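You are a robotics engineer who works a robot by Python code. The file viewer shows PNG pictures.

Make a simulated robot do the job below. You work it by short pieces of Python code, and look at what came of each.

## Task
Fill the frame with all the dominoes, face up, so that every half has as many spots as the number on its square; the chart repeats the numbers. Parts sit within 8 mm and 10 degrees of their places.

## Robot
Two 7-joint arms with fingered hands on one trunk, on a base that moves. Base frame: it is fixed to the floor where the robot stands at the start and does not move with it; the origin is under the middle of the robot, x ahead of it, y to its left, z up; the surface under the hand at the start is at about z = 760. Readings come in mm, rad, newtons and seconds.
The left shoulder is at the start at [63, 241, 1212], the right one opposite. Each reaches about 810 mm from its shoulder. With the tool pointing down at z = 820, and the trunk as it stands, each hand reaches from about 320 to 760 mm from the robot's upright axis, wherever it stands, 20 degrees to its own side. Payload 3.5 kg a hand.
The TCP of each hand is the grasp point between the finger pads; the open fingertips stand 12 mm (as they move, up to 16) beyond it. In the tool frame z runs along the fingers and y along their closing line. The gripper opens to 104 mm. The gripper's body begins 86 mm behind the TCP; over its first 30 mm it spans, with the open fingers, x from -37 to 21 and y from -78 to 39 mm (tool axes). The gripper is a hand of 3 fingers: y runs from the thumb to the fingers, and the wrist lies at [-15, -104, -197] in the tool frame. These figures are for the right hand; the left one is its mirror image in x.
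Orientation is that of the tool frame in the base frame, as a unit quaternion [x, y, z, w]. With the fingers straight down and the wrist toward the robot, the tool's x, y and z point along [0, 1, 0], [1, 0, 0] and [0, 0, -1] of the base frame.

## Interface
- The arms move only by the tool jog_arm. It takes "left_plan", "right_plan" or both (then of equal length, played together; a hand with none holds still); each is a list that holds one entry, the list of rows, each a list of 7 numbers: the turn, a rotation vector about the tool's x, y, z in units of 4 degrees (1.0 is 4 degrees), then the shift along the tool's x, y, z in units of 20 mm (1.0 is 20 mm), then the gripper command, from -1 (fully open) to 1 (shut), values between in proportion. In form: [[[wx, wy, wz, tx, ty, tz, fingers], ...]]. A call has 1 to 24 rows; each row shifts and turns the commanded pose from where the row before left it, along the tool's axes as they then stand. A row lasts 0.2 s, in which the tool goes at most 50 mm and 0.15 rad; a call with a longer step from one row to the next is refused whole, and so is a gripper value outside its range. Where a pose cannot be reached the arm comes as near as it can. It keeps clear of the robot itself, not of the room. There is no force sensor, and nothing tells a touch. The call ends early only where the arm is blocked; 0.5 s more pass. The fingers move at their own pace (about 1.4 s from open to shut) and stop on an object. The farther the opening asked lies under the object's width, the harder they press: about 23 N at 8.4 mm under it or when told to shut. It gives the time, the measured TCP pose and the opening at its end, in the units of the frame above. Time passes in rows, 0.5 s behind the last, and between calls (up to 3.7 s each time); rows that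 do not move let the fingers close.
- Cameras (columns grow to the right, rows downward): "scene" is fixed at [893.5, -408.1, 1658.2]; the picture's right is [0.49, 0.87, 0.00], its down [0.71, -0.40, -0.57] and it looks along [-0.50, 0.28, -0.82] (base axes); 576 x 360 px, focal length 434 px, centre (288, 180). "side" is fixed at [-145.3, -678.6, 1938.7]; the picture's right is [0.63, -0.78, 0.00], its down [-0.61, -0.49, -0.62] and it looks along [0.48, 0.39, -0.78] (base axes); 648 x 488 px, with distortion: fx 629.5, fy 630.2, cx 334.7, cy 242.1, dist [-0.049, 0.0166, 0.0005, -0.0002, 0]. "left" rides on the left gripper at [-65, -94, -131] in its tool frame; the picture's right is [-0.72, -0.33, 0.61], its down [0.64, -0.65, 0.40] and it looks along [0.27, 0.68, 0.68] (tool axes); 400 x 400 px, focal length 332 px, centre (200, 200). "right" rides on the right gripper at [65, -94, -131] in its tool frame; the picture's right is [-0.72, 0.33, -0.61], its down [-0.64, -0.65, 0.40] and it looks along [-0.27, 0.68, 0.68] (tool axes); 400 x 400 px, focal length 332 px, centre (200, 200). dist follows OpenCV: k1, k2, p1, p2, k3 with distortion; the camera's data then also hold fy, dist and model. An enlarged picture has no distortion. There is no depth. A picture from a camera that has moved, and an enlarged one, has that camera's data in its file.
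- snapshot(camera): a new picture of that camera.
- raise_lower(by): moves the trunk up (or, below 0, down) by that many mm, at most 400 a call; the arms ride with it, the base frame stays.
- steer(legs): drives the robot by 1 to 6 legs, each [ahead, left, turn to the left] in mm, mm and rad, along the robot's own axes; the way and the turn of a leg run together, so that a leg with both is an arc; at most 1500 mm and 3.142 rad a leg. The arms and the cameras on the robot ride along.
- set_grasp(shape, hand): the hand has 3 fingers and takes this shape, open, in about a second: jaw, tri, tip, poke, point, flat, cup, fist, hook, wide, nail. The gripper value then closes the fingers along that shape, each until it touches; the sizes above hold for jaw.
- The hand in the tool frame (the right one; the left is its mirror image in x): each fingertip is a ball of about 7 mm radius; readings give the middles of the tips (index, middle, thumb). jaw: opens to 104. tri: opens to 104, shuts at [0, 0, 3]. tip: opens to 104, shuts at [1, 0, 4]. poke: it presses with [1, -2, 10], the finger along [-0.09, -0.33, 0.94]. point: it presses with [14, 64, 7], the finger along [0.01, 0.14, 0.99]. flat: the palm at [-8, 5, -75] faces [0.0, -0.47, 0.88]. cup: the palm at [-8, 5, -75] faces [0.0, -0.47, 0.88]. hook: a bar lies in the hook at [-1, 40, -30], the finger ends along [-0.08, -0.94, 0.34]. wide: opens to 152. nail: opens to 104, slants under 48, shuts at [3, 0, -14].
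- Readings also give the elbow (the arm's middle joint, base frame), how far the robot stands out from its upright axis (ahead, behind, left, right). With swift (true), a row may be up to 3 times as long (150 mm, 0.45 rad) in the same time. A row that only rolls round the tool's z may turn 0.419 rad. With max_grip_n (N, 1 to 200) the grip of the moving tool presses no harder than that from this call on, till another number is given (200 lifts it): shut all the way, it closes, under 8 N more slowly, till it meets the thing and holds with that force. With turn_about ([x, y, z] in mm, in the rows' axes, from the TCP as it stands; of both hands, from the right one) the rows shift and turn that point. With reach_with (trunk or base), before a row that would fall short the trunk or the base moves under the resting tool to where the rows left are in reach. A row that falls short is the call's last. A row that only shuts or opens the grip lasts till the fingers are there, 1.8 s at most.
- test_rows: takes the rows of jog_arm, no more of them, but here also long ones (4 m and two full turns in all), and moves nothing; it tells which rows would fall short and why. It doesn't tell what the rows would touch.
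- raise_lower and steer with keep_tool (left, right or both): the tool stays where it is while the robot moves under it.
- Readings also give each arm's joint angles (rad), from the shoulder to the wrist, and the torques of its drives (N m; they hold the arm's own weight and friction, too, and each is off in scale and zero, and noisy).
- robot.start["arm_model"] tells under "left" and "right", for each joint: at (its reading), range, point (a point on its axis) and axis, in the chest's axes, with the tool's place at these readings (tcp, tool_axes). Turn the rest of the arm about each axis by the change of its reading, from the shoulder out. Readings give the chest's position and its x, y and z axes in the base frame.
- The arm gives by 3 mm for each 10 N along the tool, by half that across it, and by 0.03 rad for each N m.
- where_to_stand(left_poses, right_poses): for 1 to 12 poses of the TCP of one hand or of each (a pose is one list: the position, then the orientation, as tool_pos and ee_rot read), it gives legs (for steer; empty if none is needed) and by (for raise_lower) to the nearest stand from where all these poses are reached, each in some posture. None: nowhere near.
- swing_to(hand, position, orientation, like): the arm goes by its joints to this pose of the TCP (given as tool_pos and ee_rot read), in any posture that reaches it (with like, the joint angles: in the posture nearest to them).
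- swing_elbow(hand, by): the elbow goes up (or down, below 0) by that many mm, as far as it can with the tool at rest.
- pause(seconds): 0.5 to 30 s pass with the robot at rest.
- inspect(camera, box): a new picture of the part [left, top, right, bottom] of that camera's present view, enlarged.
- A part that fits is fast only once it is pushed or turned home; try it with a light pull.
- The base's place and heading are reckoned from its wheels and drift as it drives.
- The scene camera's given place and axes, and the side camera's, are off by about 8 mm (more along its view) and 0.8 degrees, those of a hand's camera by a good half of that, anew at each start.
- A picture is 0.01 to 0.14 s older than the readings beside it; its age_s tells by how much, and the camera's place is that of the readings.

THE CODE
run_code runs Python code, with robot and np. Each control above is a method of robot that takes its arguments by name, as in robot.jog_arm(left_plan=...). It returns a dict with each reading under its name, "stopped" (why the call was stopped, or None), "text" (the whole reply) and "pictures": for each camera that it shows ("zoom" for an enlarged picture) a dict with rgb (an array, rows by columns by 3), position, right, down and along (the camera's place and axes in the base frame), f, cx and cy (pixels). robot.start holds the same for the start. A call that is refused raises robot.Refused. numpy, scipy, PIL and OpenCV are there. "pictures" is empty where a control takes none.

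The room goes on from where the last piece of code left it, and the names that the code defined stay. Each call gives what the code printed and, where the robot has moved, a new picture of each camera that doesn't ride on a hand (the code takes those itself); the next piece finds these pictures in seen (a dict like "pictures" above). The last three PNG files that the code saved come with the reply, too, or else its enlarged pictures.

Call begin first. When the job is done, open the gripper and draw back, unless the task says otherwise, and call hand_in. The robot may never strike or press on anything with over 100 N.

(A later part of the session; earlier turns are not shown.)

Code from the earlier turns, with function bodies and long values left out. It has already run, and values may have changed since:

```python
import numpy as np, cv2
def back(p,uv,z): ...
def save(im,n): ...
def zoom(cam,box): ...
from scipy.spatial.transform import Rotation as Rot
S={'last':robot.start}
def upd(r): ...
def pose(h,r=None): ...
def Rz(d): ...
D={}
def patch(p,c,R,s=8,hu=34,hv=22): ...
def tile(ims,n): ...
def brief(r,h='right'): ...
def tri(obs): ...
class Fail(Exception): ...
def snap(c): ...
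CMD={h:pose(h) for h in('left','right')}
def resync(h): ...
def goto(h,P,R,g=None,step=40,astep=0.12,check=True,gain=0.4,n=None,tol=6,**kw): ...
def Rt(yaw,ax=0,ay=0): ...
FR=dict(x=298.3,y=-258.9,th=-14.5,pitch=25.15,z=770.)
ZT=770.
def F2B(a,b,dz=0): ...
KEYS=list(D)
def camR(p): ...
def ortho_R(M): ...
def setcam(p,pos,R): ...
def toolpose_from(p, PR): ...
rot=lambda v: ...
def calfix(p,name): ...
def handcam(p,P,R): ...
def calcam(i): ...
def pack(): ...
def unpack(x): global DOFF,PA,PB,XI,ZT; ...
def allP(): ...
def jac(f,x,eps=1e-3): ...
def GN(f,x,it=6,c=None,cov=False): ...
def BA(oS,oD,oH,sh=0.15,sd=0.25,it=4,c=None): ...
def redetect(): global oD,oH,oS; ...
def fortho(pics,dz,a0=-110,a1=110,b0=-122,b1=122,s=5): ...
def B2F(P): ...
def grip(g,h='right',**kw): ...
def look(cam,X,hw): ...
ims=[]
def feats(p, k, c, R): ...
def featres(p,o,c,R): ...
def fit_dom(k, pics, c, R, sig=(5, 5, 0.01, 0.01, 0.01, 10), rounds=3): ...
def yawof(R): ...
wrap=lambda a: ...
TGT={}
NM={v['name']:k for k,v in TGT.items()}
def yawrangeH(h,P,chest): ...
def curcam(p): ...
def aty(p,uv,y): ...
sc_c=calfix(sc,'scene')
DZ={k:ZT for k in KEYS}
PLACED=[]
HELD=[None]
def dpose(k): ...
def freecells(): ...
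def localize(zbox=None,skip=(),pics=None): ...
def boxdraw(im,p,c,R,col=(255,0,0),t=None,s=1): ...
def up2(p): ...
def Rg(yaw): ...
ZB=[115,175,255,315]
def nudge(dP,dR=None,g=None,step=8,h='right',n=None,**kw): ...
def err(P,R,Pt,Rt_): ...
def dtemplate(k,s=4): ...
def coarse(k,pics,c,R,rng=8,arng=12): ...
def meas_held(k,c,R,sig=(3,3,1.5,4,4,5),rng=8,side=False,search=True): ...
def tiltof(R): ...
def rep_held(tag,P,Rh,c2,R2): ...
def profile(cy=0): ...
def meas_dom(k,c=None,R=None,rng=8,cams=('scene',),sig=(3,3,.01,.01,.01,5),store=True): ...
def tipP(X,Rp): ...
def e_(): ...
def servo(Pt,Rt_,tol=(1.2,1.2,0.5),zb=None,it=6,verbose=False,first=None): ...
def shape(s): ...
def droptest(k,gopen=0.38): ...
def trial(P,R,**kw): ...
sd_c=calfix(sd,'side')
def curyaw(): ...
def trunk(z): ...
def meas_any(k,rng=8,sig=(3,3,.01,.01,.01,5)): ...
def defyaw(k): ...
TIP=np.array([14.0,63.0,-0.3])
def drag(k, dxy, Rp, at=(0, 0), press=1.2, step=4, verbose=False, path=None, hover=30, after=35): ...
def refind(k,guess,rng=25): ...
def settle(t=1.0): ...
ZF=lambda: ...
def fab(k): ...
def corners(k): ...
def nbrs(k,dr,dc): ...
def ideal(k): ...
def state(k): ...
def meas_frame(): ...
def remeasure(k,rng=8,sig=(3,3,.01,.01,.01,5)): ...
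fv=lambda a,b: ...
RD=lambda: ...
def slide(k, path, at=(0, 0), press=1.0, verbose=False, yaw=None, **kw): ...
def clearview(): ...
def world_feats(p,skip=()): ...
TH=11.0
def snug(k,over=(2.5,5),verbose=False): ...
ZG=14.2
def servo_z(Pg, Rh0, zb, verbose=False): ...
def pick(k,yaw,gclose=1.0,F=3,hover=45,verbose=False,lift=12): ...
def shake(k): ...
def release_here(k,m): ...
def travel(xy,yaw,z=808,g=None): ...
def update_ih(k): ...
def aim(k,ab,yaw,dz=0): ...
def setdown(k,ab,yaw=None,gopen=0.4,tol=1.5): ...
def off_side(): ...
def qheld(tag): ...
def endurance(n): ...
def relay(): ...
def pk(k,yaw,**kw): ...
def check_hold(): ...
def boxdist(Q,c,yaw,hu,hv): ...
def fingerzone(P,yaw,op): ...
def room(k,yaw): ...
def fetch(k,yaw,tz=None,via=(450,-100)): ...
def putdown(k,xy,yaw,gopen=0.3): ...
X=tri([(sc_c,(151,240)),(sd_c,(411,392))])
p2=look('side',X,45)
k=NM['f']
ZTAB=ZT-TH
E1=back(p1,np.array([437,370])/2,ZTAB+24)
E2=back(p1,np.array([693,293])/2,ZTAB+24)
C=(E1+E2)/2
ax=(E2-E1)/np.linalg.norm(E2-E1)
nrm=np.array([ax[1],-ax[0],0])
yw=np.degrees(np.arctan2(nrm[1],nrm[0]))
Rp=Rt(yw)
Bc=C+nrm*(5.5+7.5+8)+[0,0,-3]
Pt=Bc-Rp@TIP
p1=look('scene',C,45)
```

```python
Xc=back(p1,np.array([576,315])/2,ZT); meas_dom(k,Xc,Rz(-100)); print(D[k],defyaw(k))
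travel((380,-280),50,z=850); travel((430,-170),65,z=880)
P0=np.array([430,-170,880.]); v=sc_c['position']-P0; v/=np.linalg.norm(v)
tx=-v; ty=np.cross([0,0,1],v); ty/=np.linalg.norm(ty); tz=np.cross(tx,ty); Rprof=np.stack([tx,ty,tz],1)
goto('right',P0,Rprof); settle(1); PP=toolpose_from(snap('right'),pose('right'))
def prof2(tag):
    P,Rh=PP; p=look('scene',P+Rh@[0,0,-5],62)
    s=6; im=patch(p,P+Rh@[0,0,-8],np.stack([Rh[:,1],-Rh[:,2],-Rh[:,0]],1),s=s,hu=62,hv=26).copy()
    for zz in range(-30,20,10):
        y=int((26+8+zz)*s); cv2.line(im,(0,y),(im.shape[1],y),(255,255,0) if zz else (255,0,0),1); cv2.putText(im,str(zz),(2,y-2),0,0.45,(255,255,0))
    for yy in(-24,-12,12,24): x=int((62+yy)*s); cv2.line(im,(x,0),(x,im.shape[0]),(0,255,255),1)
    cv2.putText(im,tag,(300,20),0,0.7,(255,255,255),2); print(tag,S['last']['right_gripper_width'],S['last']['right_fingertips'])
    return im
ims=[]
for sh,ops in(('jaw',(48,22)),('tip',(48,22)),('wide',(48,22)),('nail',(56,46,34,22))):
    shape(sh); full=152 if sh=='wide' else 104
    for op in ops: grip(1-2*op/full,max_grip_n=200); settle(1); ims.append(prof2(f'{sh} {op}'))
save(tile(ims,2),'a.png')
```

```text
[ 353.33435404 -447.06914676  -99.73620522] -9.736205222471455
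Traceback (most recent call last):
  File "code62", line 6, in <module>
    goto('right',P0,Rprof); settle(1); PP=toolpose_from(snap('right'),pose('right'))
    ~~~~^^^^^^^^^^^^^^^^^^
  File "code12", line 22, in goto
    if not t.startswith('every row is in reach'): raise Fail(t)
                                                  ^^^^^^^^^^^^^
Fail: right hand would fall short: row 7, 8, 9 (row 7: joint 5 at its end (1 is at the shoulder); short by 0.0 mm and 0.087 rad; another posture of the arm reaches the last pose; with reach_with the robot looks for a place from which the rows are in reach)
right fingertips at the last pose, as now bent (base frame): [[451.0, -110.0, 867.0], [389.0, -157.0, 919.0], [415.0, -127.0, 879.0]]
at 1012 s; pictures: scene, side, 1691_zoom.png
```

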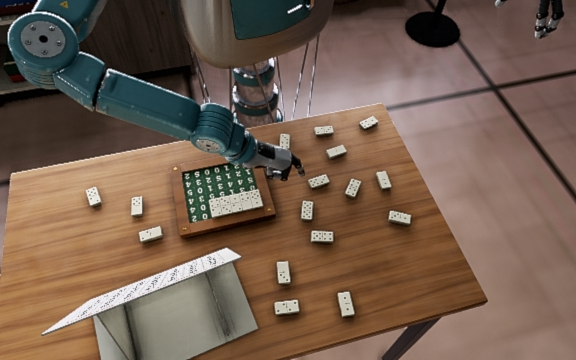

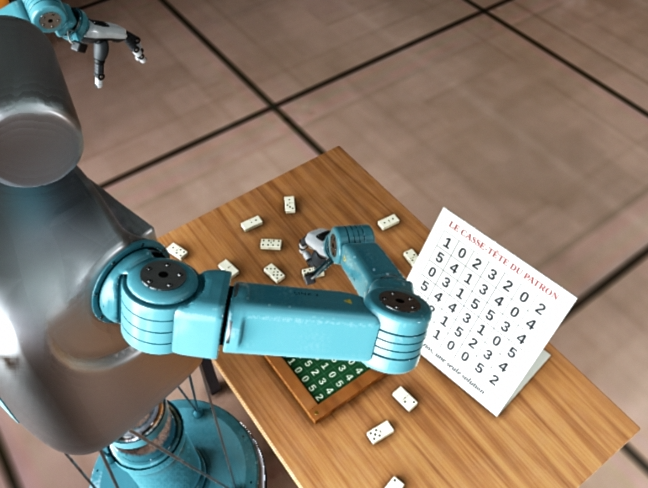

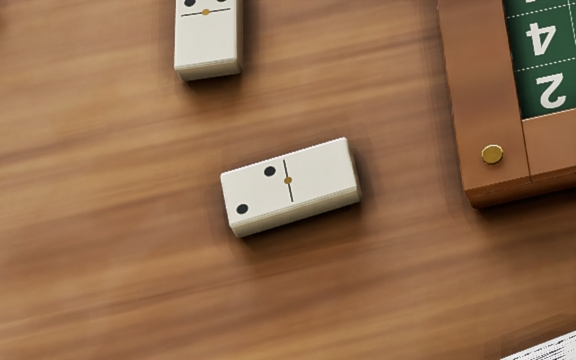

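```python
print(S['last']['right_elbow'],S['last']['right_joint angles'])
r=upd(robot.swing_elbow(hand='right',by=-140)); print(r['right_elbow'],r['right_joint angles'],r['right_tool_pos'])
goto('right',P0,Rprof); settle(1); PP=toolpose_from(snap('right'),pose('right'))
def prof2(tag):
    P,Rh=PP; p=look('scene',P+Rh@[0,0,-5],62)
    s=6; im=patch(p,P+Rh@[0,0,-8],np.stack([Rh[:,1],-Rh[:,2],-Rh[:,0]],1),s=s,hu=62,hv=26).copy()
    for zz in range(-30,20,10):
        y=int((26+8+zz)*s); cv2.line(im,(0,y),(im.shape[1],y),(255,255,0) if zz else (255,0,0),1); cv2.putText(im,str(zz),(2,y-2),0,0.45,(255,255,0))
    for yy in(-24,-12,12,24): x=int((62+yy)*s); cv2.line(im,(x,0),(x,im.shape[0]),(0,255,255),1)
    cv2.putText(im,tag,(300,20),0,0.7,(255,255,255),2); print(tag,S['last']['right_gripper_width'],S['last']['right_fingertips'])
    return im
ims=[]
for sh,ops in(('jaw',(48,22)),('tip',(48,22)),('wide',(48,22)),('nail',(56,46,34,22))):
    shape(sh); full=152 if sh=='wide' else 104
    for op in ops: grip(1-2*op/full,max_grip_n=200); settle(1); ims.append(prof2(f'{sh} {op}'))
save(tile(ims,2),'a.png')
```

```text
[236.7, -461.0, 1204.0] [1.299, 0.911, -1.803, 1.791, -1.724, 0.503, 2.85]
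[163.7, -423.8, 1068.4] [0.482, 0.698, -0.654, 1.787, -2.019, 1.114, 2.588] [429.7, -169.1, 881.8]
Traceback (most recent call last):
  File "code63", line 4, in <module>
    goto('right',P0,Rprof); settle(1); PP=toolpose_from(snap('right'),pose('right'))
    ~~~~^^^^^^^^^^^^^^^^^^
  File "code12", line 22, in goto
    if not t.startswith('every row is in reach'): raise Fail(t)
                                                  ^^^^^^^^^^^^^
Fail: right hand would fall short: row 7, 8, 9 (row 7: joint 5 at its end (1 is at the shoulder); short by 1.0 mm and 0.087 rad; another posture of the arm reaches the last pose; with reach_with the robot looks for a place from which the rows are in reach)
right fingertips at the last pose, as now bent (base frame): [[451.0, -110.0, 867.0], [389.0, -157.0, 919.0], [415.0, -127.0, 879.0]]
at 1014 s; pictures: scene, side
```

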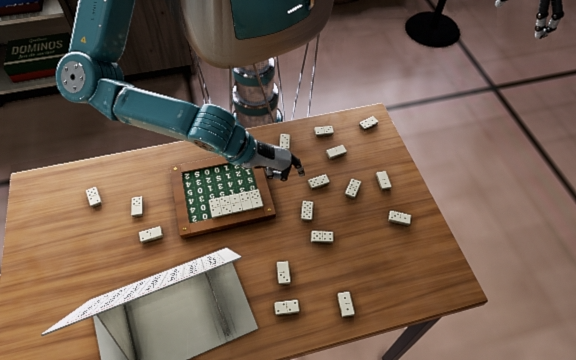

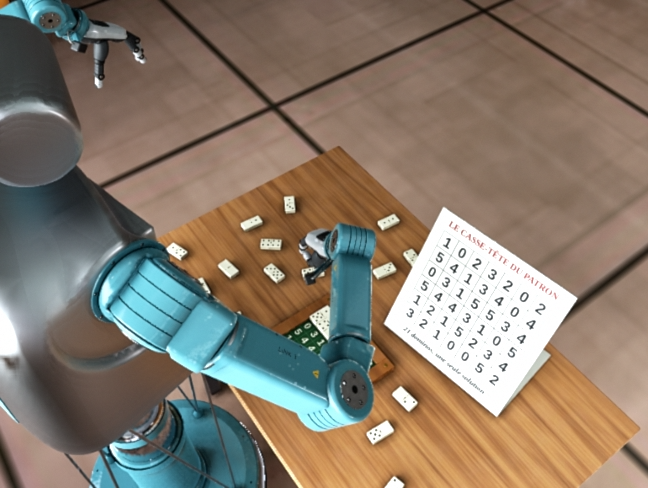

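```python
goto('right',[420,-110,930],Rt(65))
q=np.array(S['last']['right_joint angles']); like=[*q[:4],q[4]+np.pi,-q[5],q[6]-np.pi]; print(np.round(like,2))
P,Rh=CMD['right']
r=upd(robot.swing_to(hand='right',position=[float(a) for a in P],orientation=[float(a) for a in Rot.from_matrix(Rh).as_quat()],like=[float(a) for a in like])); print(brief(r)); settle(1); resync('right')
goto('right',P0,Rt(65)); goto('right',P0,Rprof); settle(1); PP=toolpose_from(snap('right'),pose('right'))
def prof2(tag):
    P,Rh=PP; p=look('scene',P+Rh@[0,0,-5],62)
    s=6; im=patch(p,P+Rh@[0,0,-8],np.stack([Rh[:,1],-Rh[:,2],-Rh[:,0]],1),s=s,hu=62,hv=26).copy()
    for zz in range(-30,20,10):
        y=int((26+8+zz)*s); cv2.line(im,(0,y),(im.shape[1],y),(255,255,0) if zz else (255,0,0),1); cv2.putText(im,str(zz),(2,y-2),0,0.45,(255,255,0))
    for yy in(-24,-12,12,24): x=int((62+yy)*s); cv2.line(im,(x,0),(x,im.shape[0]),(0,255,255),1)
    cv2.putText(im,tag,(300,20),0,0.7,(255,255,255),2); print(tag,S['last']['right_gripper_width'],S['last']['right_fingertips'])
    return im
ims=[]
for sh,ops in(('jaw',(48,22)),('tip',(48,22)),('wide',(48,22)),('nail',(56,46,34,22))):
    shape(sh); full=152 if sh=='wide' else 104
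    for op in ops: grip(1-2*op/full,max_grip_n=200); settle(1); ims.append(prof2(f'{sh} {op}'))
save(tile(ims,2),'a.png')
```

```text
[ 0.57  0.6  -0.7   1.93  1.   -1.25 -0.32]
t=1019.5 stopped=None right: pos=[420.1, -111.4, 930.4] rot=[0.215, 0.977, 0.001, 0.003] w=95.9 q=[0.576, 0.614, -0.719, 1.937, 1.004, -1.237, -0.312] chest=[26.9, 0.2, 1284.6]
jaw 48 47.4 [[6.1, 31.1, 3.9], [-10.7, 30.6, 2.7], [0.6, -31.7, 3.3]]
jaw 22 19.7 [[5.7, 17.0, 4.0], [-10.4, 18.3, 3.3], [-1.1, -19.0, 3.1]]
tip 48 47.5 [[-0.1, 31.1, 3.7], [-9.2, -3.3, -46.4], [0.2, -32.5, 3.5]]
tip 22 20.3 [[0.5, 16.9, 3.8], [-9.3, -3.9, -47.1], [0.4, -19.3, 2.2]]
wide 48 46.9 [[6.4, 30.9, 4.3], [-10.4, 30.0, 4.2], [0.3, -32.0, 3.2]]
wide 22 21.9 [[5.6, 17.6, 3.4], [-11.0, 17.4, 3.1], [-0.1, -18.7, 2.7]]
nail 56 55.5 [[0.3, 33.5, -7.9], [-8.8, -4.8, -47.1], [-0.9, -36.2, -9.0]]
nail 46 44.4 [[0.6, 29.4, -14.3], [-8.8, -4.8, -47.1], [1.3, -30.7, -13.4]]
nail 34 34.5 [[2.4, 23.7, -14.3], [-8.8, -4.8, -47.1], [1.2, -24.5, -15.3]]
nail 22 21.5 [[2.5, 19.4, -13.6], [-8.8, -4.8, -47.1], [1.8, -18.6, -14.9]]
at 1057 s; pictures: scene, side, a.png
```

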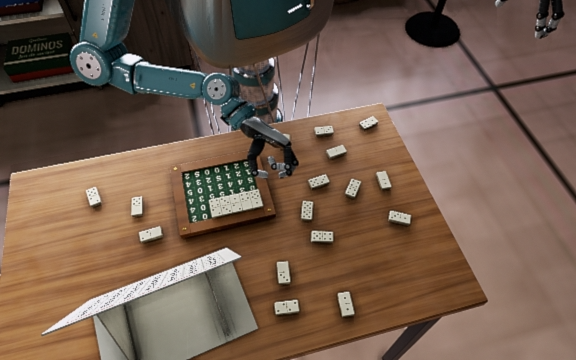

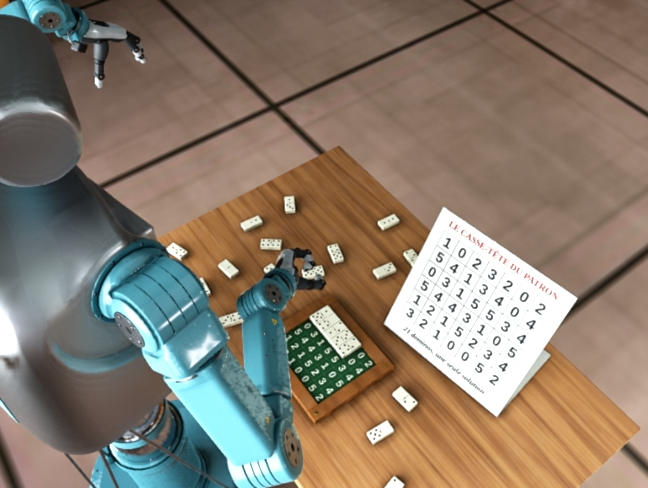

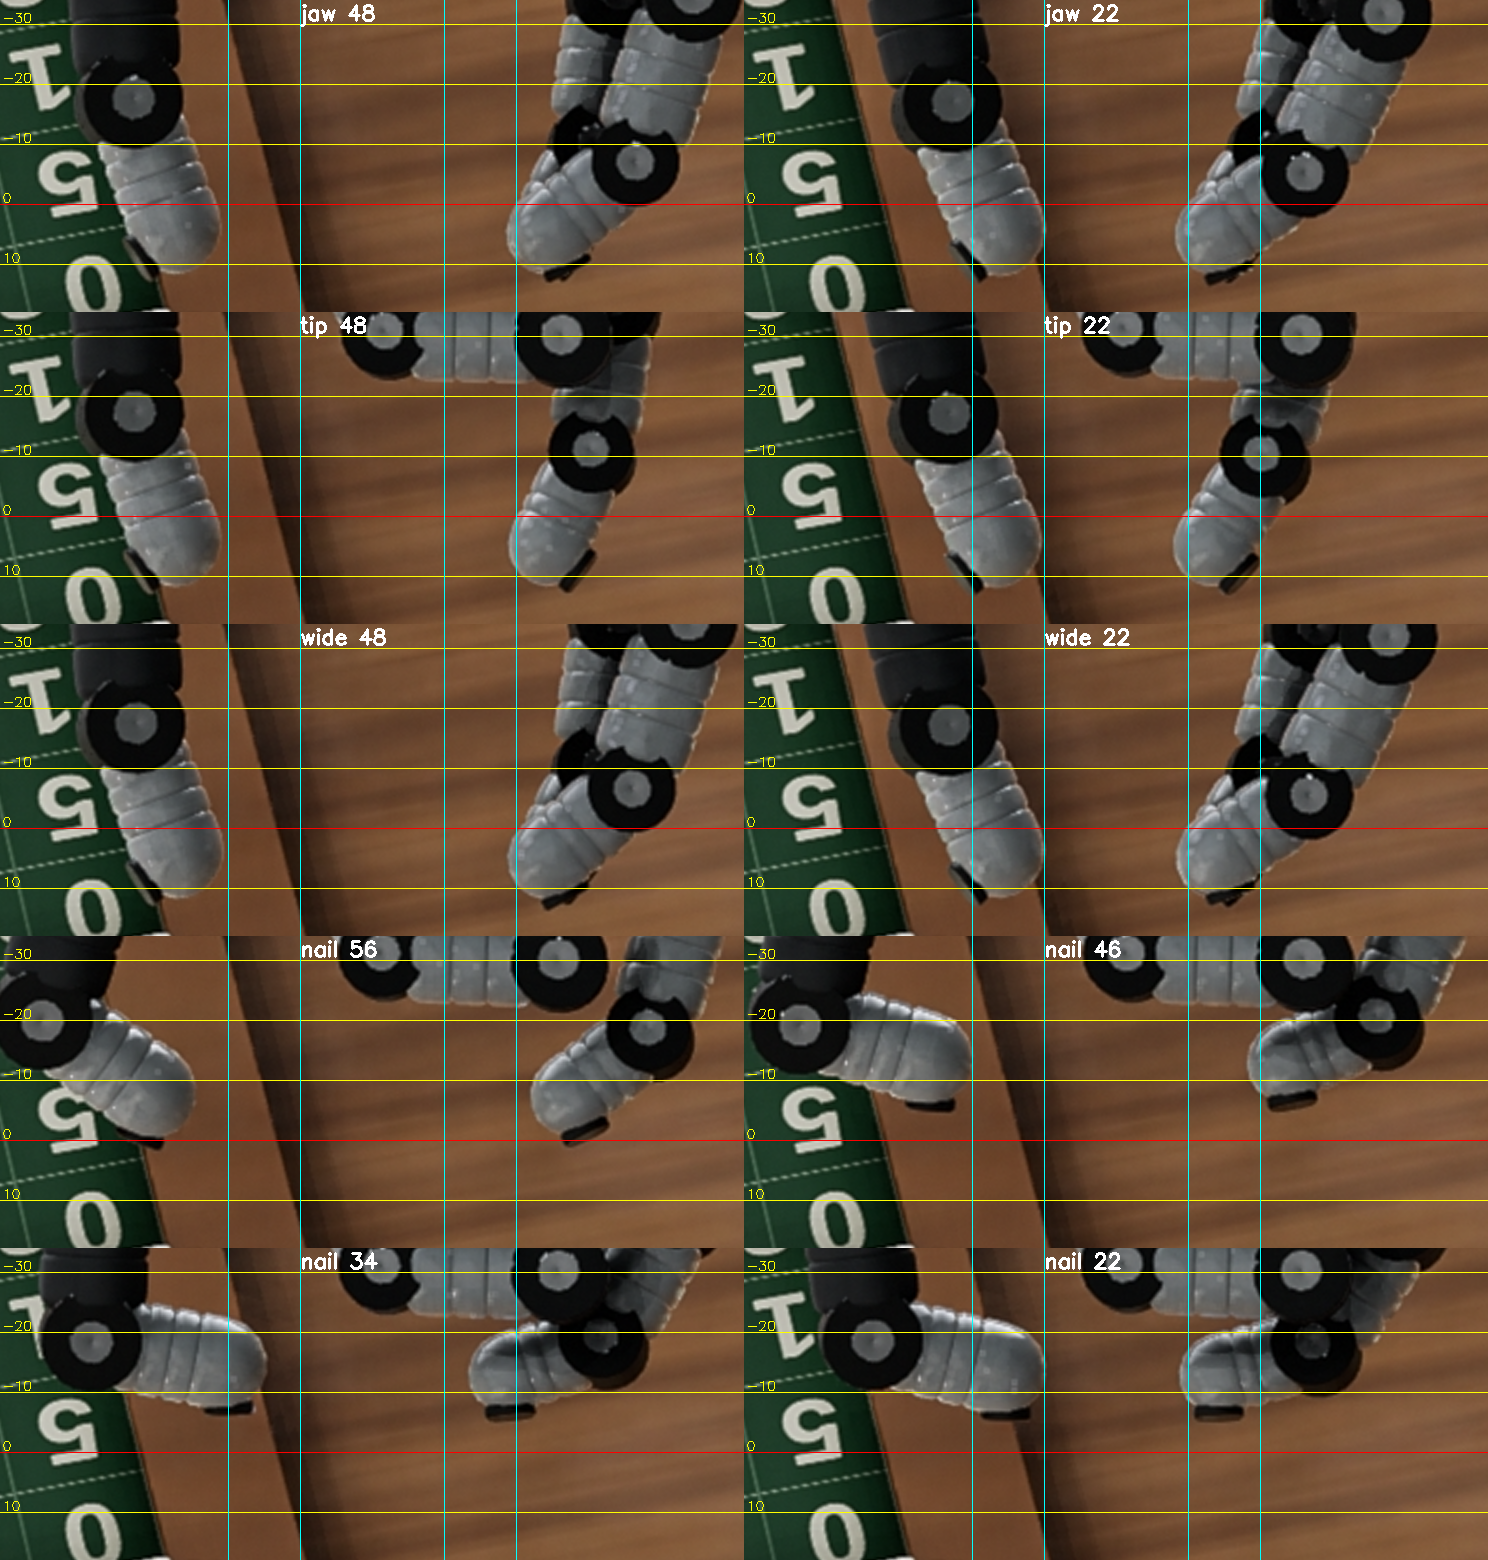

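```python
goto('right',P0,Rt(65)); shape('jaw'); travel((370,-280),40,z=830); travel(D[k][:2],defyaw(k),g=0.25); print(brief(S['last']))
def inhand(store=True):
    z=handcam(zoom('right',ZB),np.zeros(3),np.eye(3)); t,Rl=S['ih']
    c,R,s_=coarse(HELD[0],[z],t,Rl,3,4.5)
    c,R,inf=fit_dom(HELD[0],[z],c,R,sig=(1.5,1.5,.4,3,3,3)); S['z']=z
    ok=inf['n'][0]>=3
    if ok and store: S['ih']=(c,R)
    return ok,c,R
def rehearse(k,gc,F,legs=8):
    pick(k,defyaw(k),gclose=gc,F=F,hover=15,lift=4.5); t0=S['last']['time']; R0_=S['ih'][1]; log=[]
    for i in range(legs):
        P,y=(([338,-600,777.5],-40),([350,-465,777.5],-5))[i%2]
        goto('right',P,Rg(y),step=16,astep=0.08)
        ok,c,R=inhand(); log.append([*c,S['last']['right_gripper_width'],S['last']['right_joint angles'][5]])
        if not ok: print('  LOST at leg',i,S['last']['right_fingertips']); print(np.round(log,1).T); save(S['z']['rgb'],'a.png'); return False
    log=np.array(log); print(f"  held {S['last']['time']-t0:.0f}s x",log[:,0].round(1),'y',log[:,1].round(1),'z',log[:,2].round(1),'w',log[:,3],'q6',log[-2:,4])
    t,Rl=S['ih']; P,Rh=pose('right'); m=meas_held(k,P+Rh@t,Rh@Rl,sig=(3,3,3,6,6,5)); release_here(k,m); return True
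def release_here(k,m):
    nudge([0,0,ZT-m[2][2]+0.3],step=2); settle(.7); grip(0.3); HELD[0]=None; settle(.5)
    P,Rh=localize(ZB,skip=[k]); pics=[S['pics'][1],look('scene',m[2],40)]
    c,R,s_=coarse(k,pics,np.array([*m[2][:2],ZT]),Rz(yawof(m[3])),5); c,R,inf=fit_dom(k,pics[1:] if len(feats(pics[1],k,c,R))>=4 else pics,c,R); D[k]=np.array([c[0],c[1],yawof(R)])
    nudge([0,0,14],step=4)
for n in range(3):
    if not rehearse(k,0.68,10): break
```

```text
t=1064.4 stopped=None right: pos=[352.1, -445.1, 802.9] rot=[0.766, 0.643, 0.0, -0.002] w=36.6 q=[-0.386, 0.822, 0.061, 1.829, 0.49, -0.74, 0.478] chest=[26.9, -1.0, 1283.5]
picked (0, 2) dz=-0.1 w 20.9 [[6.3, 16.5, 3.8], [-11.2, 16.7, 4.0], [-0.1, -17.1, 3.1]] | tcp [ 354.5 -445.4  777.8] dom [ 354.96 -448.09  773.75] -99.7 tilt [-0. -0.] | inhand [-2.55  0.91  4.07] -0.1 [4, 0] 0.02 0.33
  held 18s x [-2.6 -2.6 -2.6 -2.6 -2.6 -2.6 -2.6 -2.6] y [1.  1.  1.  1.1 1.2 1.2 1.2 1.3] z [4.1 4.1 4.1 4.1 4.1 4.1 4.1 4.1] w [20.9 20.9 20.9 20.9 20.7 20.7 20.7 20.7] q6 [-0.723 -0.553]
picked (0, 2) dz=0.4 w 20.8 [[6.1, 15.3, 2.9], [-10.7, 17.4, 4.0], [-0.3, -17.8, 2.8]] | tcp [ 348.8 -465.8  778.3] dom [ 348.72 -467.31  773.87] -93.5 tilt [-0.   0.6] | inhand [-1.51  0.06  4.47] -0.3 [4, 0] 0.08 0.53
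  LOST at leg 0 [[5.7, 15.1, 3.9], [-10.9, 15.0, 3.9], [0.5, -15.4, 3.3]]
[[-4.5]
 [ 3.3]
 [ 4.4]
 [16.1]
 [-0.7]]
at 1108 s; pictures: scene, side, a.png
```

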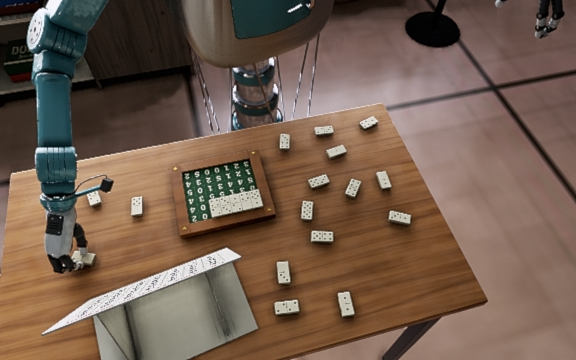

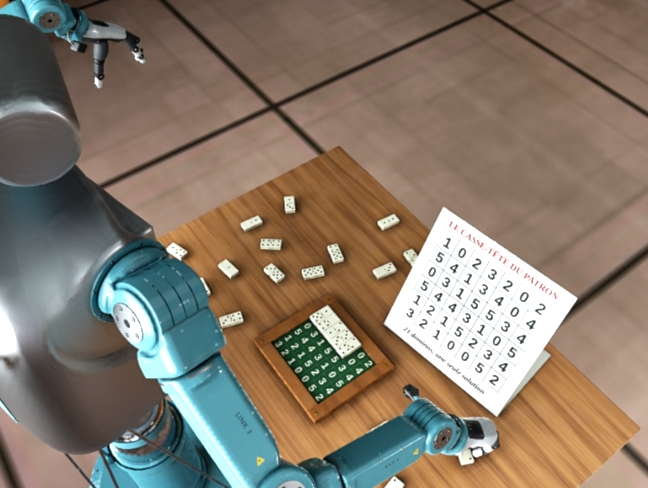

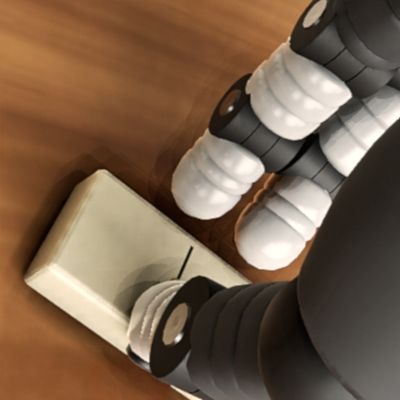

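```python
HELD[0]=None; nudge([0,0,20],step=3); travel((330,-520),20,g=0.45)
refind(k,(332,-595),rng=25); print(D[k],S['inf']['n'],S['inf']['rms'])
travel((370,-280),50,z=815); travel((400,-95),70)
def probe(tilt):
    Rh0=Rt(70,tilt); goto('right',[395,-100,780],Rh0,step=8); settle(.7)
    P,Rh=localize(); nudge([0,0,775-P[2]],Rh0@Rh.T,step=2); settle(1); out=[]
    for i in range(7):
        P,Rh=localize(); out.append((round(P[2],2),round(np.degrees(np.arcsin(-Rh[2,1])),2),S['last']['right_joint torques'][3]))
        if i<6: nudge([0,0,-0.7],step=2); settle(.8)
    print(tilt,S['loc']['n'],[tuple(map(float,o)) for o in out]); nudge([0,0,8],step=3)
for tl in(2,0,-3): probe(tl)
```

```text
Traceback (most recent call last):
  File "code66", line 3, in <module>
    refind(k,(332,-595),rng=25); print(D[k],S['inf']['n'],S['inf']['rms'])
    ~~~~~~^^^^^^^^^^^^^^^^^^^^^
  File "code38", line 20, in refind
    c,R,s_=coarse(k,[p],c,R,rng,arng=21); D[k]=np.array([c[0],c[1],yawof(R)]); meas_any(k,rng=3)
                                                                               ~~~~~~~~^^^^^^^^^
  File "code35", line 33, in meas_any
    except Fail: return meas_dom(k,rng=rng,cams=('scene','side'),sig=sig)
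                        ~~~~~~~~^^^^^^^^^^^^^^^^^^^^^^^^^^^^^^^^^^^^^^^^^
  File "code29", line 9, in meas_dom
    if sum(inf['n'])<4 or inf['rms']>2.5: raise Fail(f'bad fit {k} {inf["n"]} {inf["rms"]} {s_}')
                                          ^^^^^^^^^^^^^^^^^^^^^^^^^^^^^^^^^^^^^^^^^^^^^^^^^^^^^^^
Fail: bad fit (0, 2) [1, 2] 0.6 0.77
at 1113 s; pictures: scene, side, 1850_zoom.png, 1851_zoom.png, 1852_zoom.png
```

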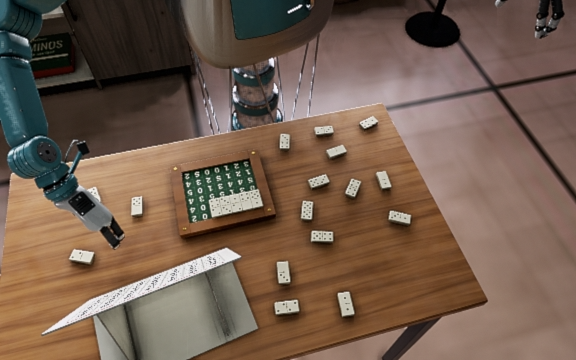

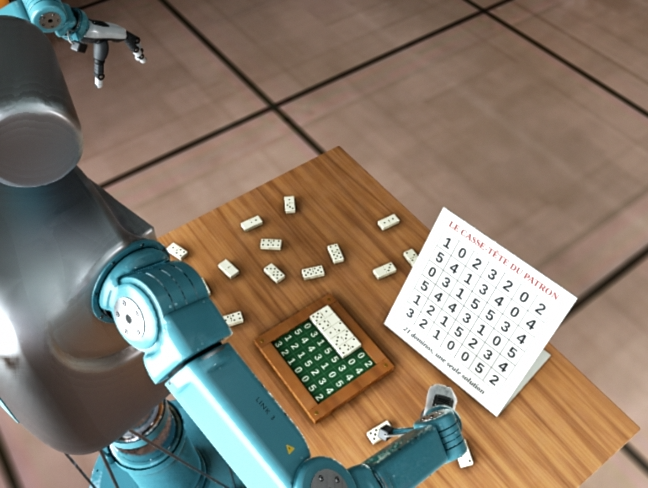

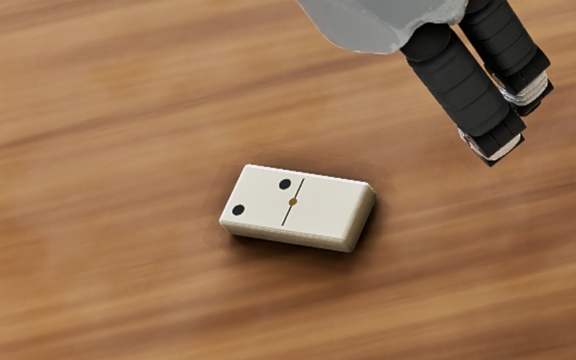

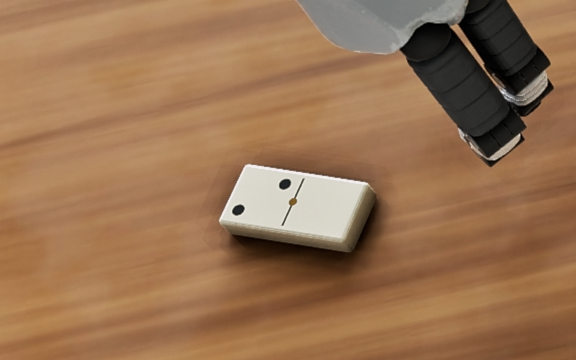

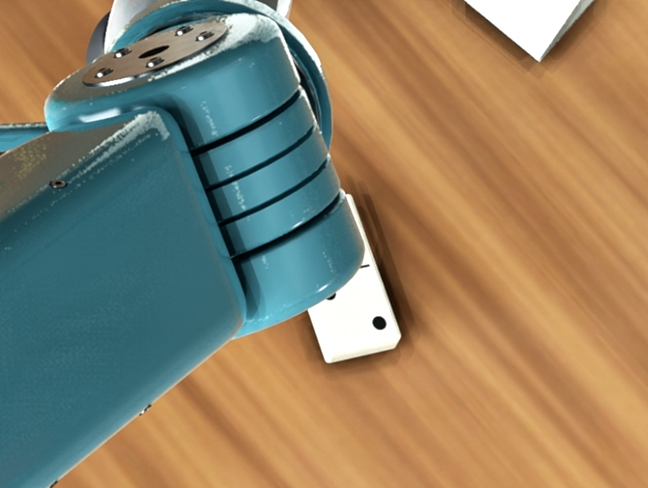

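```python
meas_dom(k,np.array([333,-594,ZT]),Rz(-130),rng=12); print(D[k],S['inf']['n'],S['inf']['rms'])
travel((370,-280),50,z=815); travel((400,-95),70)
def probe(tilt):
    Rh0=Rt(70,tilt); goto('right',[395,-100,780],Rh0,step=8); settle(.7)
    P,Rh=localize(); nudge([0,0,775-P[2]],Rh0@Rh.T,step=2); settle(1); out=[]
    for i in range(7):
        P,Rh=localize(); out.append((round(P[2],2),round(np.degrees(np.arcsin(-Rh[2,1])),2),S['last']['right_joint torques'][3]))
        if i<6: nudge([0,0,-0.7],step=2); settle(.8)
    print(tilt,S['loc']['n'],[tuple(map(float,o)) for o in out]); nudge([0,0,8],step=3)
for tl in(2,0,-3): probe(tl)
```

```text
[ 331.72984028 -596.74107394 -128.59835542] [7] 0.24
2 [8] [(774.19, 2.31, 4.65), (772.92, 2.31, 4.67), (773.4, 2.28, 4.42), (773.13, 2.2, 4.05), (773.04, 2.2, 3.8), (772.66, 2.15, 3.28), (773.13, 2.01, 3.04)]
0 [9] [(774.45, -0.21, 4.54), (774.47, -0.2, 4.6), (773.68, -0.17, 4.56), (772.45, -0.09, 4.41), (772.57, -0.08, 4.59), (772.21, -0.15, 3.76), (772.3, -0.14, 3.12)]
-3 [12] [(775.26, -2.99, 4.79), (774.37, -2.96, 4.64), (774.29, -2.98, 4.57), (774.28, -2.99, 4.62), (773.84, -2.9, 4.34), (773.67, -2.89, 4.11), (773.35, -2.9, 3.59)]
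at 1153 s; pictures: scene, side, 1854_zoom.png
```

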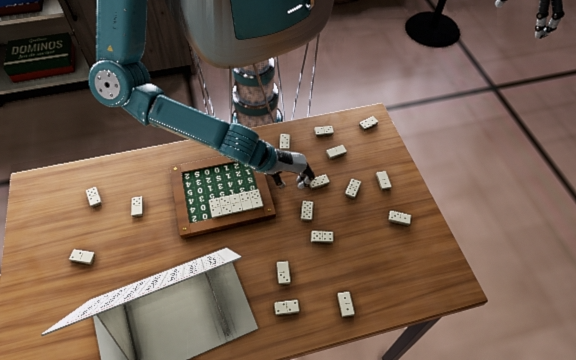

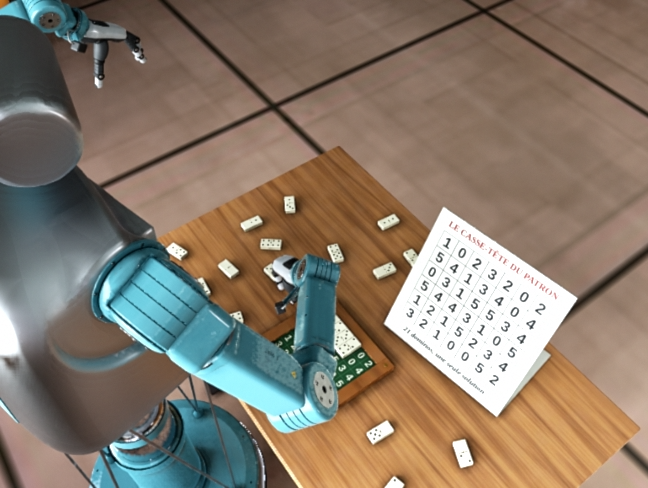

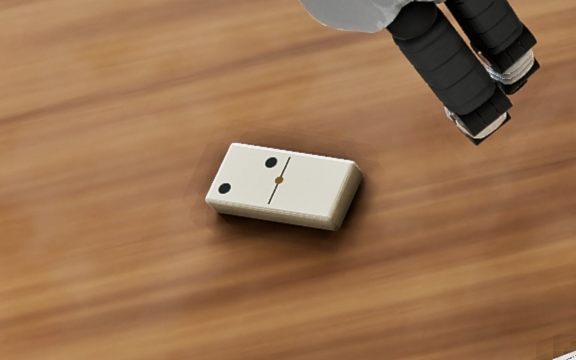

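```python
k=NM['l']; shape('point'); travel((420,-160),70,z=815)
d0=D[k].copy(); drag(k,np.array([356,-88])-d0[:2],Rt(70),step=7); goto('right',[310,-150,825],Rt(70)); refind(k,(355,-91)); print(D[k])
shape('jaw'); travel(D[k][:2],55,g=0.25)
def stress(k,gc,F,dz):
    global ZG
    z0=ZG; ZG=z0+dz; y=defyaw(k)
    try: 
        import io,contextlib
        with contextlib.redirect_stdout(io.StringIO()): pick(k,y,gclose=gc,F=F,hover=15,lift=4.5)
    except Fail as e:
        ZG=z0; print(gc,F,dz,'pick failed',str(e)[:60]); return recover(k)
    ZG=z0; t0=S['ih'][0].copy(); w0=S['last']['right_gripper_width']; zz=CMD['right'][0][2]; res='held'
    for i in range(6):
        s=(-1)**i
        goto('right',np.array([355-24*s,-92+7*s,zz]),Rg(65+12*s),step=16,astep=0.08,gain=0.1,check=False)
        ok,c,R=inhand()
        if not ok or c[2]>t0[2]+2: res=f'LOST at {i}'; break
    print(gc,F,dz,res,'start',t0.round(1),w0,'end',c.round(1),S['last']['right_gripper_width'])
    if res!='held': return recover(k)
    goto('right',[355,-92,zz],Rg(65),step=16,astep=0.08,gain=0.1,check=False)
    t,Rl=S['ih']; P,Rh=pose('right'); release_here(k,(P,Rh,P+Rh@t,Rh@Rl)); return True
def recover(k):
    HELD[0]=None; nudge([0,0,20],step=3); P=CMD['right'][0].copy(); D[k][2]=curyaw()-90; travel((320,-150),70,g=0.25); refind(k,(355,-92),rng=35)
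    if k[0]==k[1] and abs(wrap(D[k][2]+25))>90: D[k][2]=wrap(D[k][2]+180)
    if room(k,defyaw(k))[0]<4: raise Fail('crowded')
    travel(D[k][:2],defyaw(k)); return False
for dz in(1.2,2.2):
    for gc,F in((0.59,3),(0.59,200),(0.68,10)): stress(k,gc,F,dz)
```

```text
[354.84657682 -88.42796342 -35.88426926]
0.59 3 1.2 held start [-0.5  0.3  4.6] 23.8 end [-0.5  0.3  4.6] 23.8
0.59 200 1.2 held start [-2.9 -1.4  6.2] 19.5 end [-2.8 -1.4  5.9] 21.3
0.68 10 1.2 held start [-1.6 -1.1  3.6] 20.7 end [-2.2 -1.3  3.5] 20.3
0.59 3 2.2 held start [-1.8 -0.4  5.6] 22.6 end [-1.8 -0.5  5.5] 22.6
0.59 200 2.2 LOST at 2 start [-1.2 -1.1  6.1] 20.0 end [-5.1 -6.3  6.7] 20.8
0.68 10 2.2 LOST at 0 start [-1.6 -5.2  8.3] 16.5 end [-2.2  0.5  7.5] 17.5
at 1316 s; pictures: scene, side, 2246_zoom.png, 2251_zoom.png, 2252_zoom.png
```

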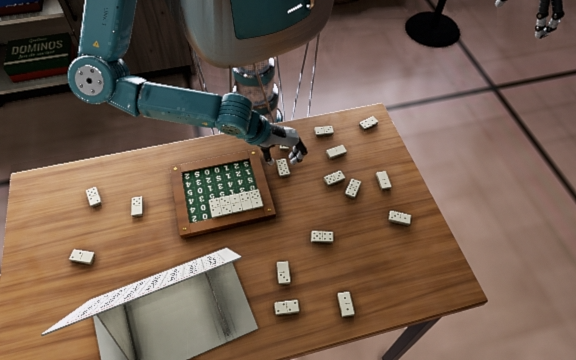

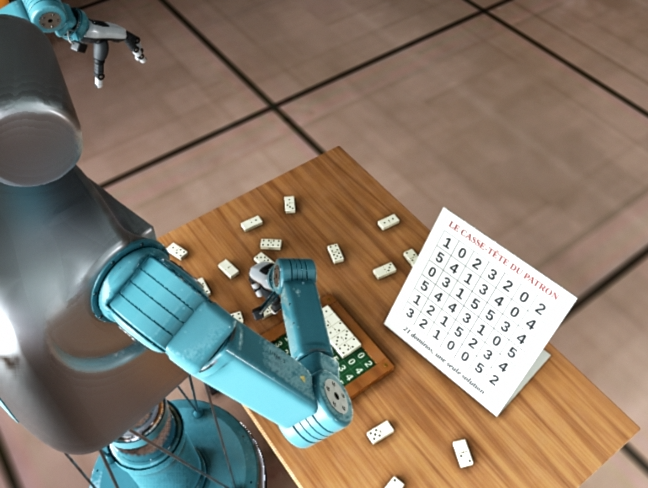

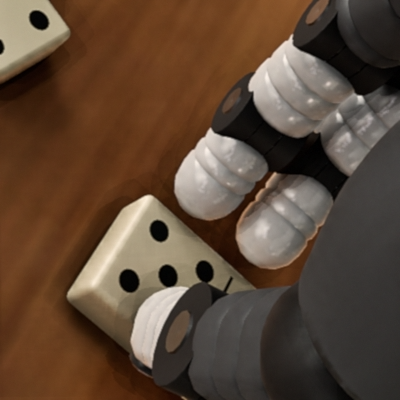

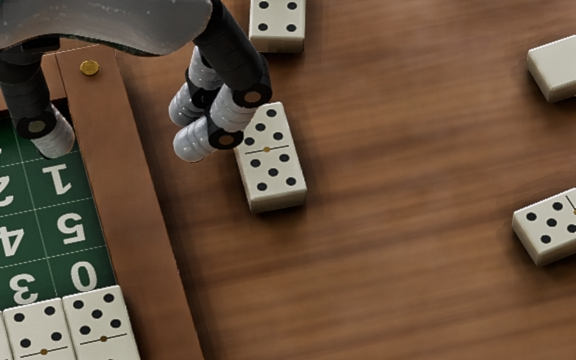

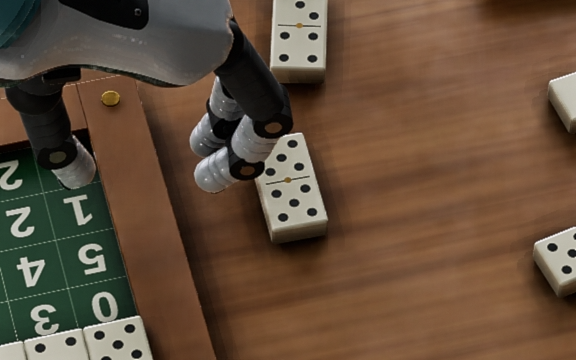

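```python
travel((370,-280),40,z=815); travel((330,-480),0)
j=(3,5); d0=D[j].copy(); X=back(sc_c,(334,178),ZT); p=look('scene',X,60); save(up2(p),'b.png')
best=max((coarse(j,[p],X,Rz(a0),12,21) for a0 in(-120,-80)),key=lambda t:t[2]); meas_dom(j,best[0],best[1]); print(j,d0.round(1),D[j].round(1),S['inf']['n'],S['inf']['rms'])
for j in KEYS:
    if TGT[j]['name'] in 'fium': continue
    d0=D[j].copy()
    try: meas_dom(j)
    except Fail as e: print(e); continue
    if np.abs(D[j]-d0).max()>0.5: print('moved',j,(D[j]-d0).round(1))
k=NM['f']; travel(D[k][:2],defyaw(k),g=0.25)
for n in range(3):
    if not rehearse(k,0.59,3,legs=6): break
```

```text
(3, 5) [417.7 -35.2 -98. ] [427.9   4.6 -94.1] [13] 0.22
picked (0, 2) dz=-0.1 w 21.7 [[5.7, 17.9, 4.5], [-10.8, 16.3, 4.2], [0.9, -19.9, 2.8]] | tcp [ 334.7 -597.   778. ] dom [ 332.97 -596.72  776.39] -125.9 tilt [3.9 8.1] | inhand [-0.85 -1.49  1.64] -3.0 [4, 6] 3.34 0.68
  held 12s x [-0.4 -0.4 -0.4 -0.5 -0.3 -0.4] y [-2.2 -2.2 -2.1 -1.4 -2.3 -2.3] z [1.8 1.8 1.8 1.9 2.  2.1] w [21.7 21.7 21.7 20.9 19.3 19.3] q6 [-0.698 -0.522]
picked (0, 2) dz=0.2 w 21.4 [[5.6, 17.3, 2.8], [-11.1, 18.2, 3.8], [0.2, -18.8, 3.9]] | tcp [ 348.9 -464.4  774.5] dom [ 346.61 -464.87  773.54] -98.2 tilt [-0.  0.] | inhand [-0.73 -2.24  0.94] 1.6 [4, 0] 0.03 0.38
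  held 14s x [-0.5 -0.5 -0.4 -0.4 -0.4 -0.4] y [-2.3 -2.6 -2.5 -2.5 -2.4 -2.4] z [0.9 1.  1.  1.  1.  1. ] w [20.  19.5 19.4 19.4 19.4 19.4] q6 [-0.703 -0.513]
picked (0, 2) dz=-0.1 w 22.6 [[6.6, 16.6, 3.4], [-10.2, 18.1, 4.4], [0.1, -18.7, 3.0]] | tcp [ 349.7 -465.5  776.5] dom [ 348.4  -467.6   773.53] -93.9 tilt [ 0.  -0.1] | inhand [-2.26 -1.12  3.03] -1.7 [5, 0] 0.03 0.58
  held 14s x [-2.1 -2.1 -2.1 -2.1 -2.1 -2. ] y [-0.9 -0.9 -0.8 -0.9 -2.1 -2.4] z [3. 3. 3. 3. 3. 3.] w [23.1 23.1 23.1 22.9 19.5 19.1] q6 [-0.7   -0.499]
at 1405 s; pictures: scene, side, b.png
```

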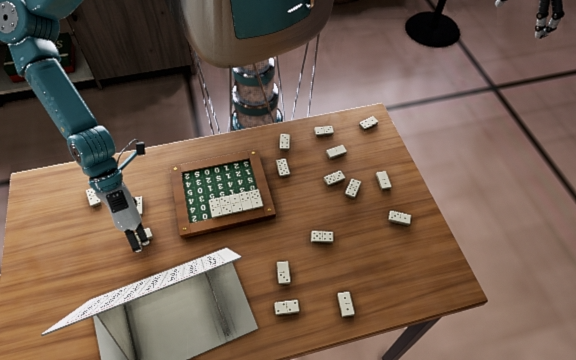

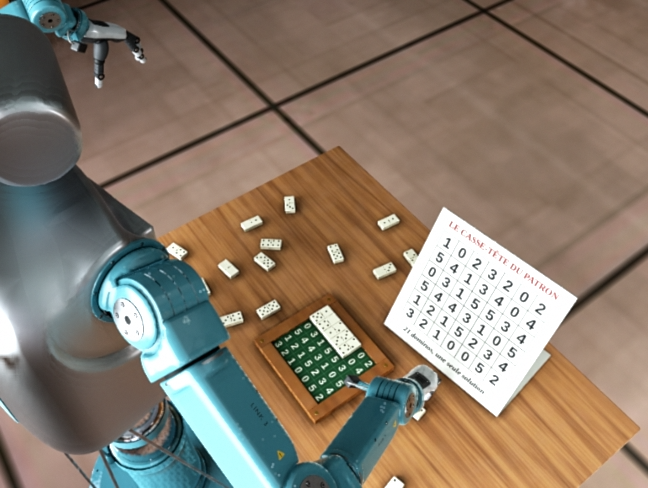

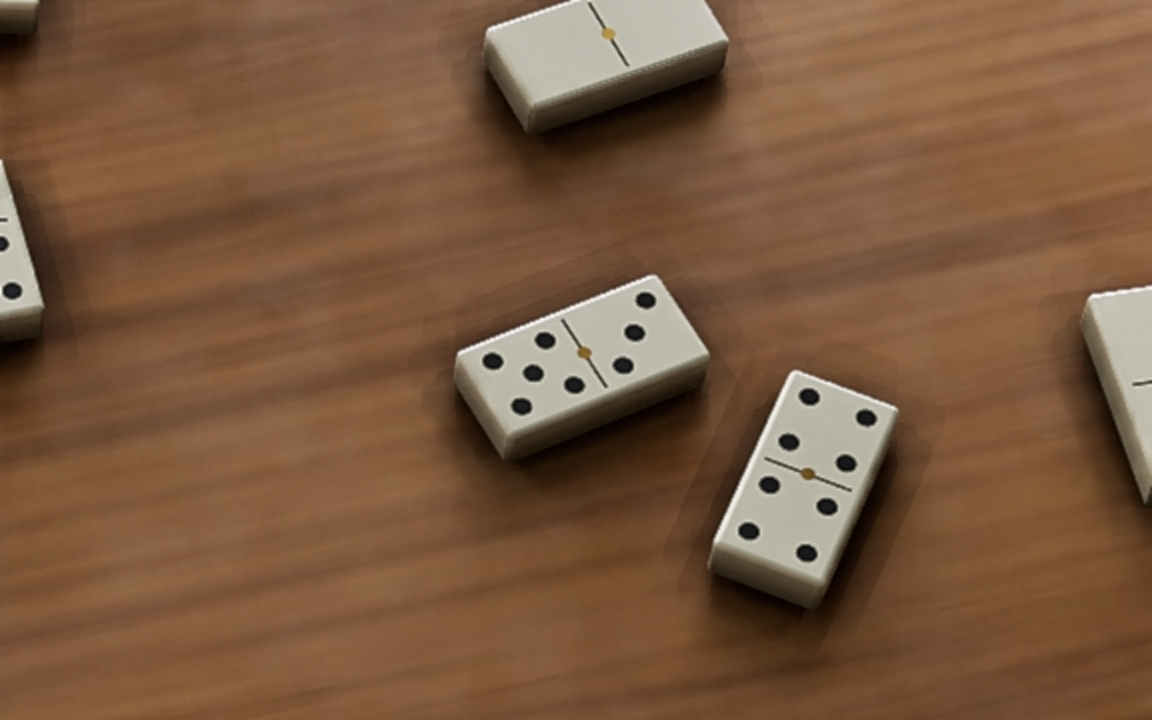

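```python
ZG=14.0
def pk(k,yaw,**kw):
    wide=abs(np.cos(np.radians(yaw-D[k][2])))>0.7
    return pick(k,yaw,gclose=0.128 if wide else 0.59,F=3,**kw)
def travel(xy,yaw,z=803,g=None):
    slow=HELD[0] is not None
    P=CMD['right'][0]
    if P[2]<z-3: goto('right',[P[0],P[1],z],CMD['right'][1],step=4 if slow else 12,check=False)
    P=CMD['right'][0]; y0=curyaw(); n=int(max(1,np.ceil(abs(yaw-y0)/(75 if slow else 100)),np.ceil(np.linalg.norm(P[:2]-xy)/(210 if slow else 500))))
    for i in range(1,n+1):
        goto('right',[*(P[:2]+(np.array(xy)-P[:2])*i/n),z],Rg(y0+(yaw-y0)*i/n),g=g,step=9 if slow else 28,astep=0.06 if slow else 0.12); check_hold()
def setdown(k,ab,yaw=None,gopen=0.4,tol=1.5):
    if yaw is None: yaw=FR['th']+(90 if TGT[k]['vert'] else 0)
    Pt,Rh0,y=aim(k,ab,yaw); travel(Pt[:2],y,z=803)
    goto('right',Pt+[0,0,15],Rh0,step=4,check=False); settle(0.7)
    m=update_ih(k); Pt,Rh0,y=aim(k,ab,yaw); t,Rl=S['ih']
    P,Rh=servo(Pt+[0,0,15],Rh0,tol=(tol,tol,2),it=6,first=m[:2])
    nudge((Pt+[0,0,15]-P)*0.5+[0,0,-14.5],step=2); settle(0.7)
    P,Rh=localize(); dz=P[2]-Pt[2]
    if dz>1.2: nudge([0,0,-min(dz*0.7,1.5)],step=2); settle(0.7); P,Rh=localize(); dz=P[2]-Pt[2]
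    if dz>2.5: raise Fail(f'set-down blocked {dz}')
    grip(gopen); HELD[0]=None; settle(0.5)
    nudge([0,0,14],step=4); nudge([0,0,22],step=15)
    c=P+Rh@t; DZ[k]=ZF(); D[k]=np.array([c[0],c[1],yawof(Rh@Rl)]); PLACED.append(k)
    print(f'set dz={dz:.1f}',S['loc']['n'],S['loc']['med'],state(k))
    if abs(yaw-FR['th']-90)>20: shape('point'); travel(F2B(ab[0]-25,ab[1]-70)[:2],FR['th']+90,z=820)
k=NM['f']; travel((320,-500),20,z=815); meas_dom(k); print(D[k],defyaw(k))
fetch(k,defyaw(k)); setdown(k,ideal(k)+[-off_side(),-3.1],tol=0.7); remeasure(k)
```

```text
[ 347.22396835 -469.12894876  -93.28443084] -3.2844308408940606
picked (0, 2) dz=0.2 w 23.2 [[6.5, 17.7, 4.1], [-11.3, 17.9, 3.5], [0.1, -18.2, 2.4]] | tcp [ 346.5 -468.1  785.8] dom [ 347.52 -469.06  781.06] -92.2 tilt [-0.  -0.8] | inhand [-0.94  1.14  4.73] -1.3 [5, 0] 0.09 0.68
set dz=0.5 [21] 0.26 f(0, 2): from packed (-25.51,-1.80) yaw +0.0 | from square (-25.0,+3.2)
   f(0, 2): from packed (-27.06,-1.20) yaw -0.2 | from square (-26.6,+3.8) [7] 0.06
at 1440 s; pictures: scene, side, 2487_zoom.png, 2488_zoom.png, 2506_zoom.png
```

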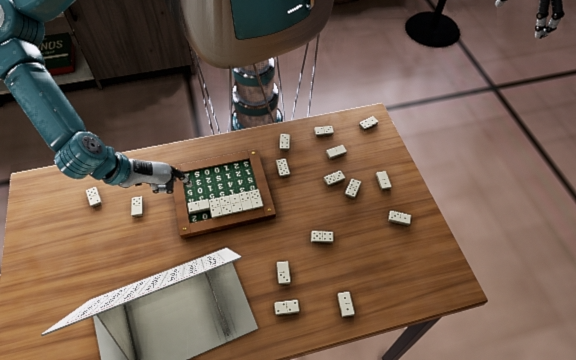

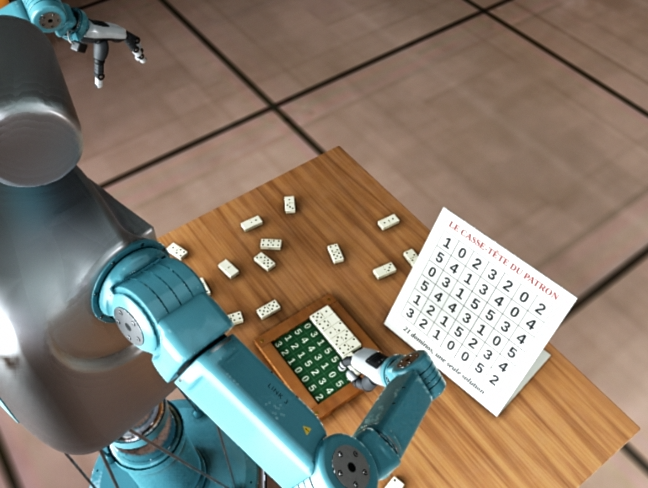

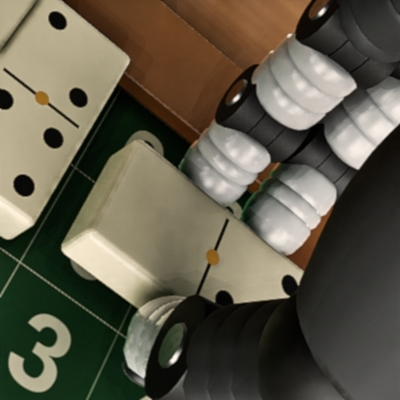

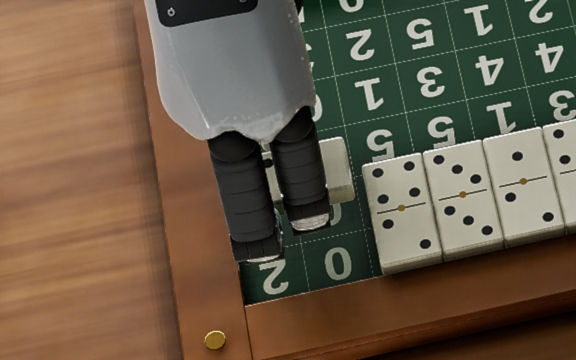

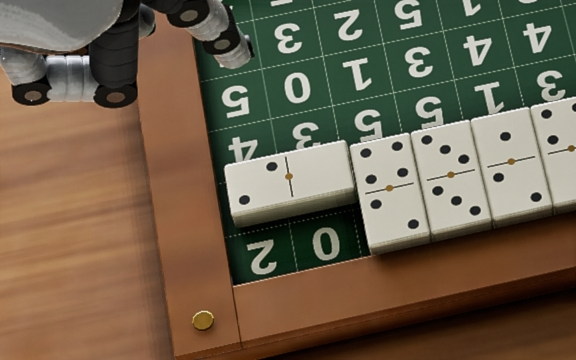

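```python
a,b,t=fab(k); i=ideal(k)
slide(k,[(i[0]-a-3,-0.5),(6.5,0)]); D[k][:2]=F2B(i[0],b-3)[:2]; clearview(); remeasure(k)
k=NM['i']; meas_dom(k); print(D[k],defyaw(k)); fetch(k,defyaw(k)); setdown(k,ideal(k)+[-5,-off_side()]); remeasure(k); snug(k); print(meas_frame())
```

```text
f(0, 2): from packed (+0.00,-1.94) yaw +0.0 | from square (+0.5,+3.1) [7] 0.12
[ 266.79308363 -449.86862559  160.36978493] 70.36978492696107
picked (0, 5) dz=0.1 w 22.9 [[6.4, 16.1, 4.2], [-10.8, 15.5, 3.7], [-0.2, -20.5, 3.1]] | tcp [ 263.8 -450.1  783. ] dom [ 264.88 -451.42  779.53] 159.6 tilt [-0.7  0.6] | inhand [-1.46 -0.92  3.5 ] 0.9 [10, 10] 2.51 1.15
   in-hand moved [ 0.63 -1.76  0.11]
set dz=0.1 [21] 0.45 i(0, 5): from packed (-5.16,-29.74) yaw +0.2 | from square (-2.6,-29.3)
   i(0, 5): from packed (-5.06,-29.87) yaw +0.3 | from square (-2.5,-29.4) [10] 0.25
   i(0, 5): from packed (-0.96,-0.03) yaw -0.0 | from square (+1.6,+0.4) [10] 0.3
(20, array([ 0.01, -0.02]))
at 1501 s; pictures: scene, side, 2593_zoom.png, 2613_zoom.png, 2614_zoom.png
```

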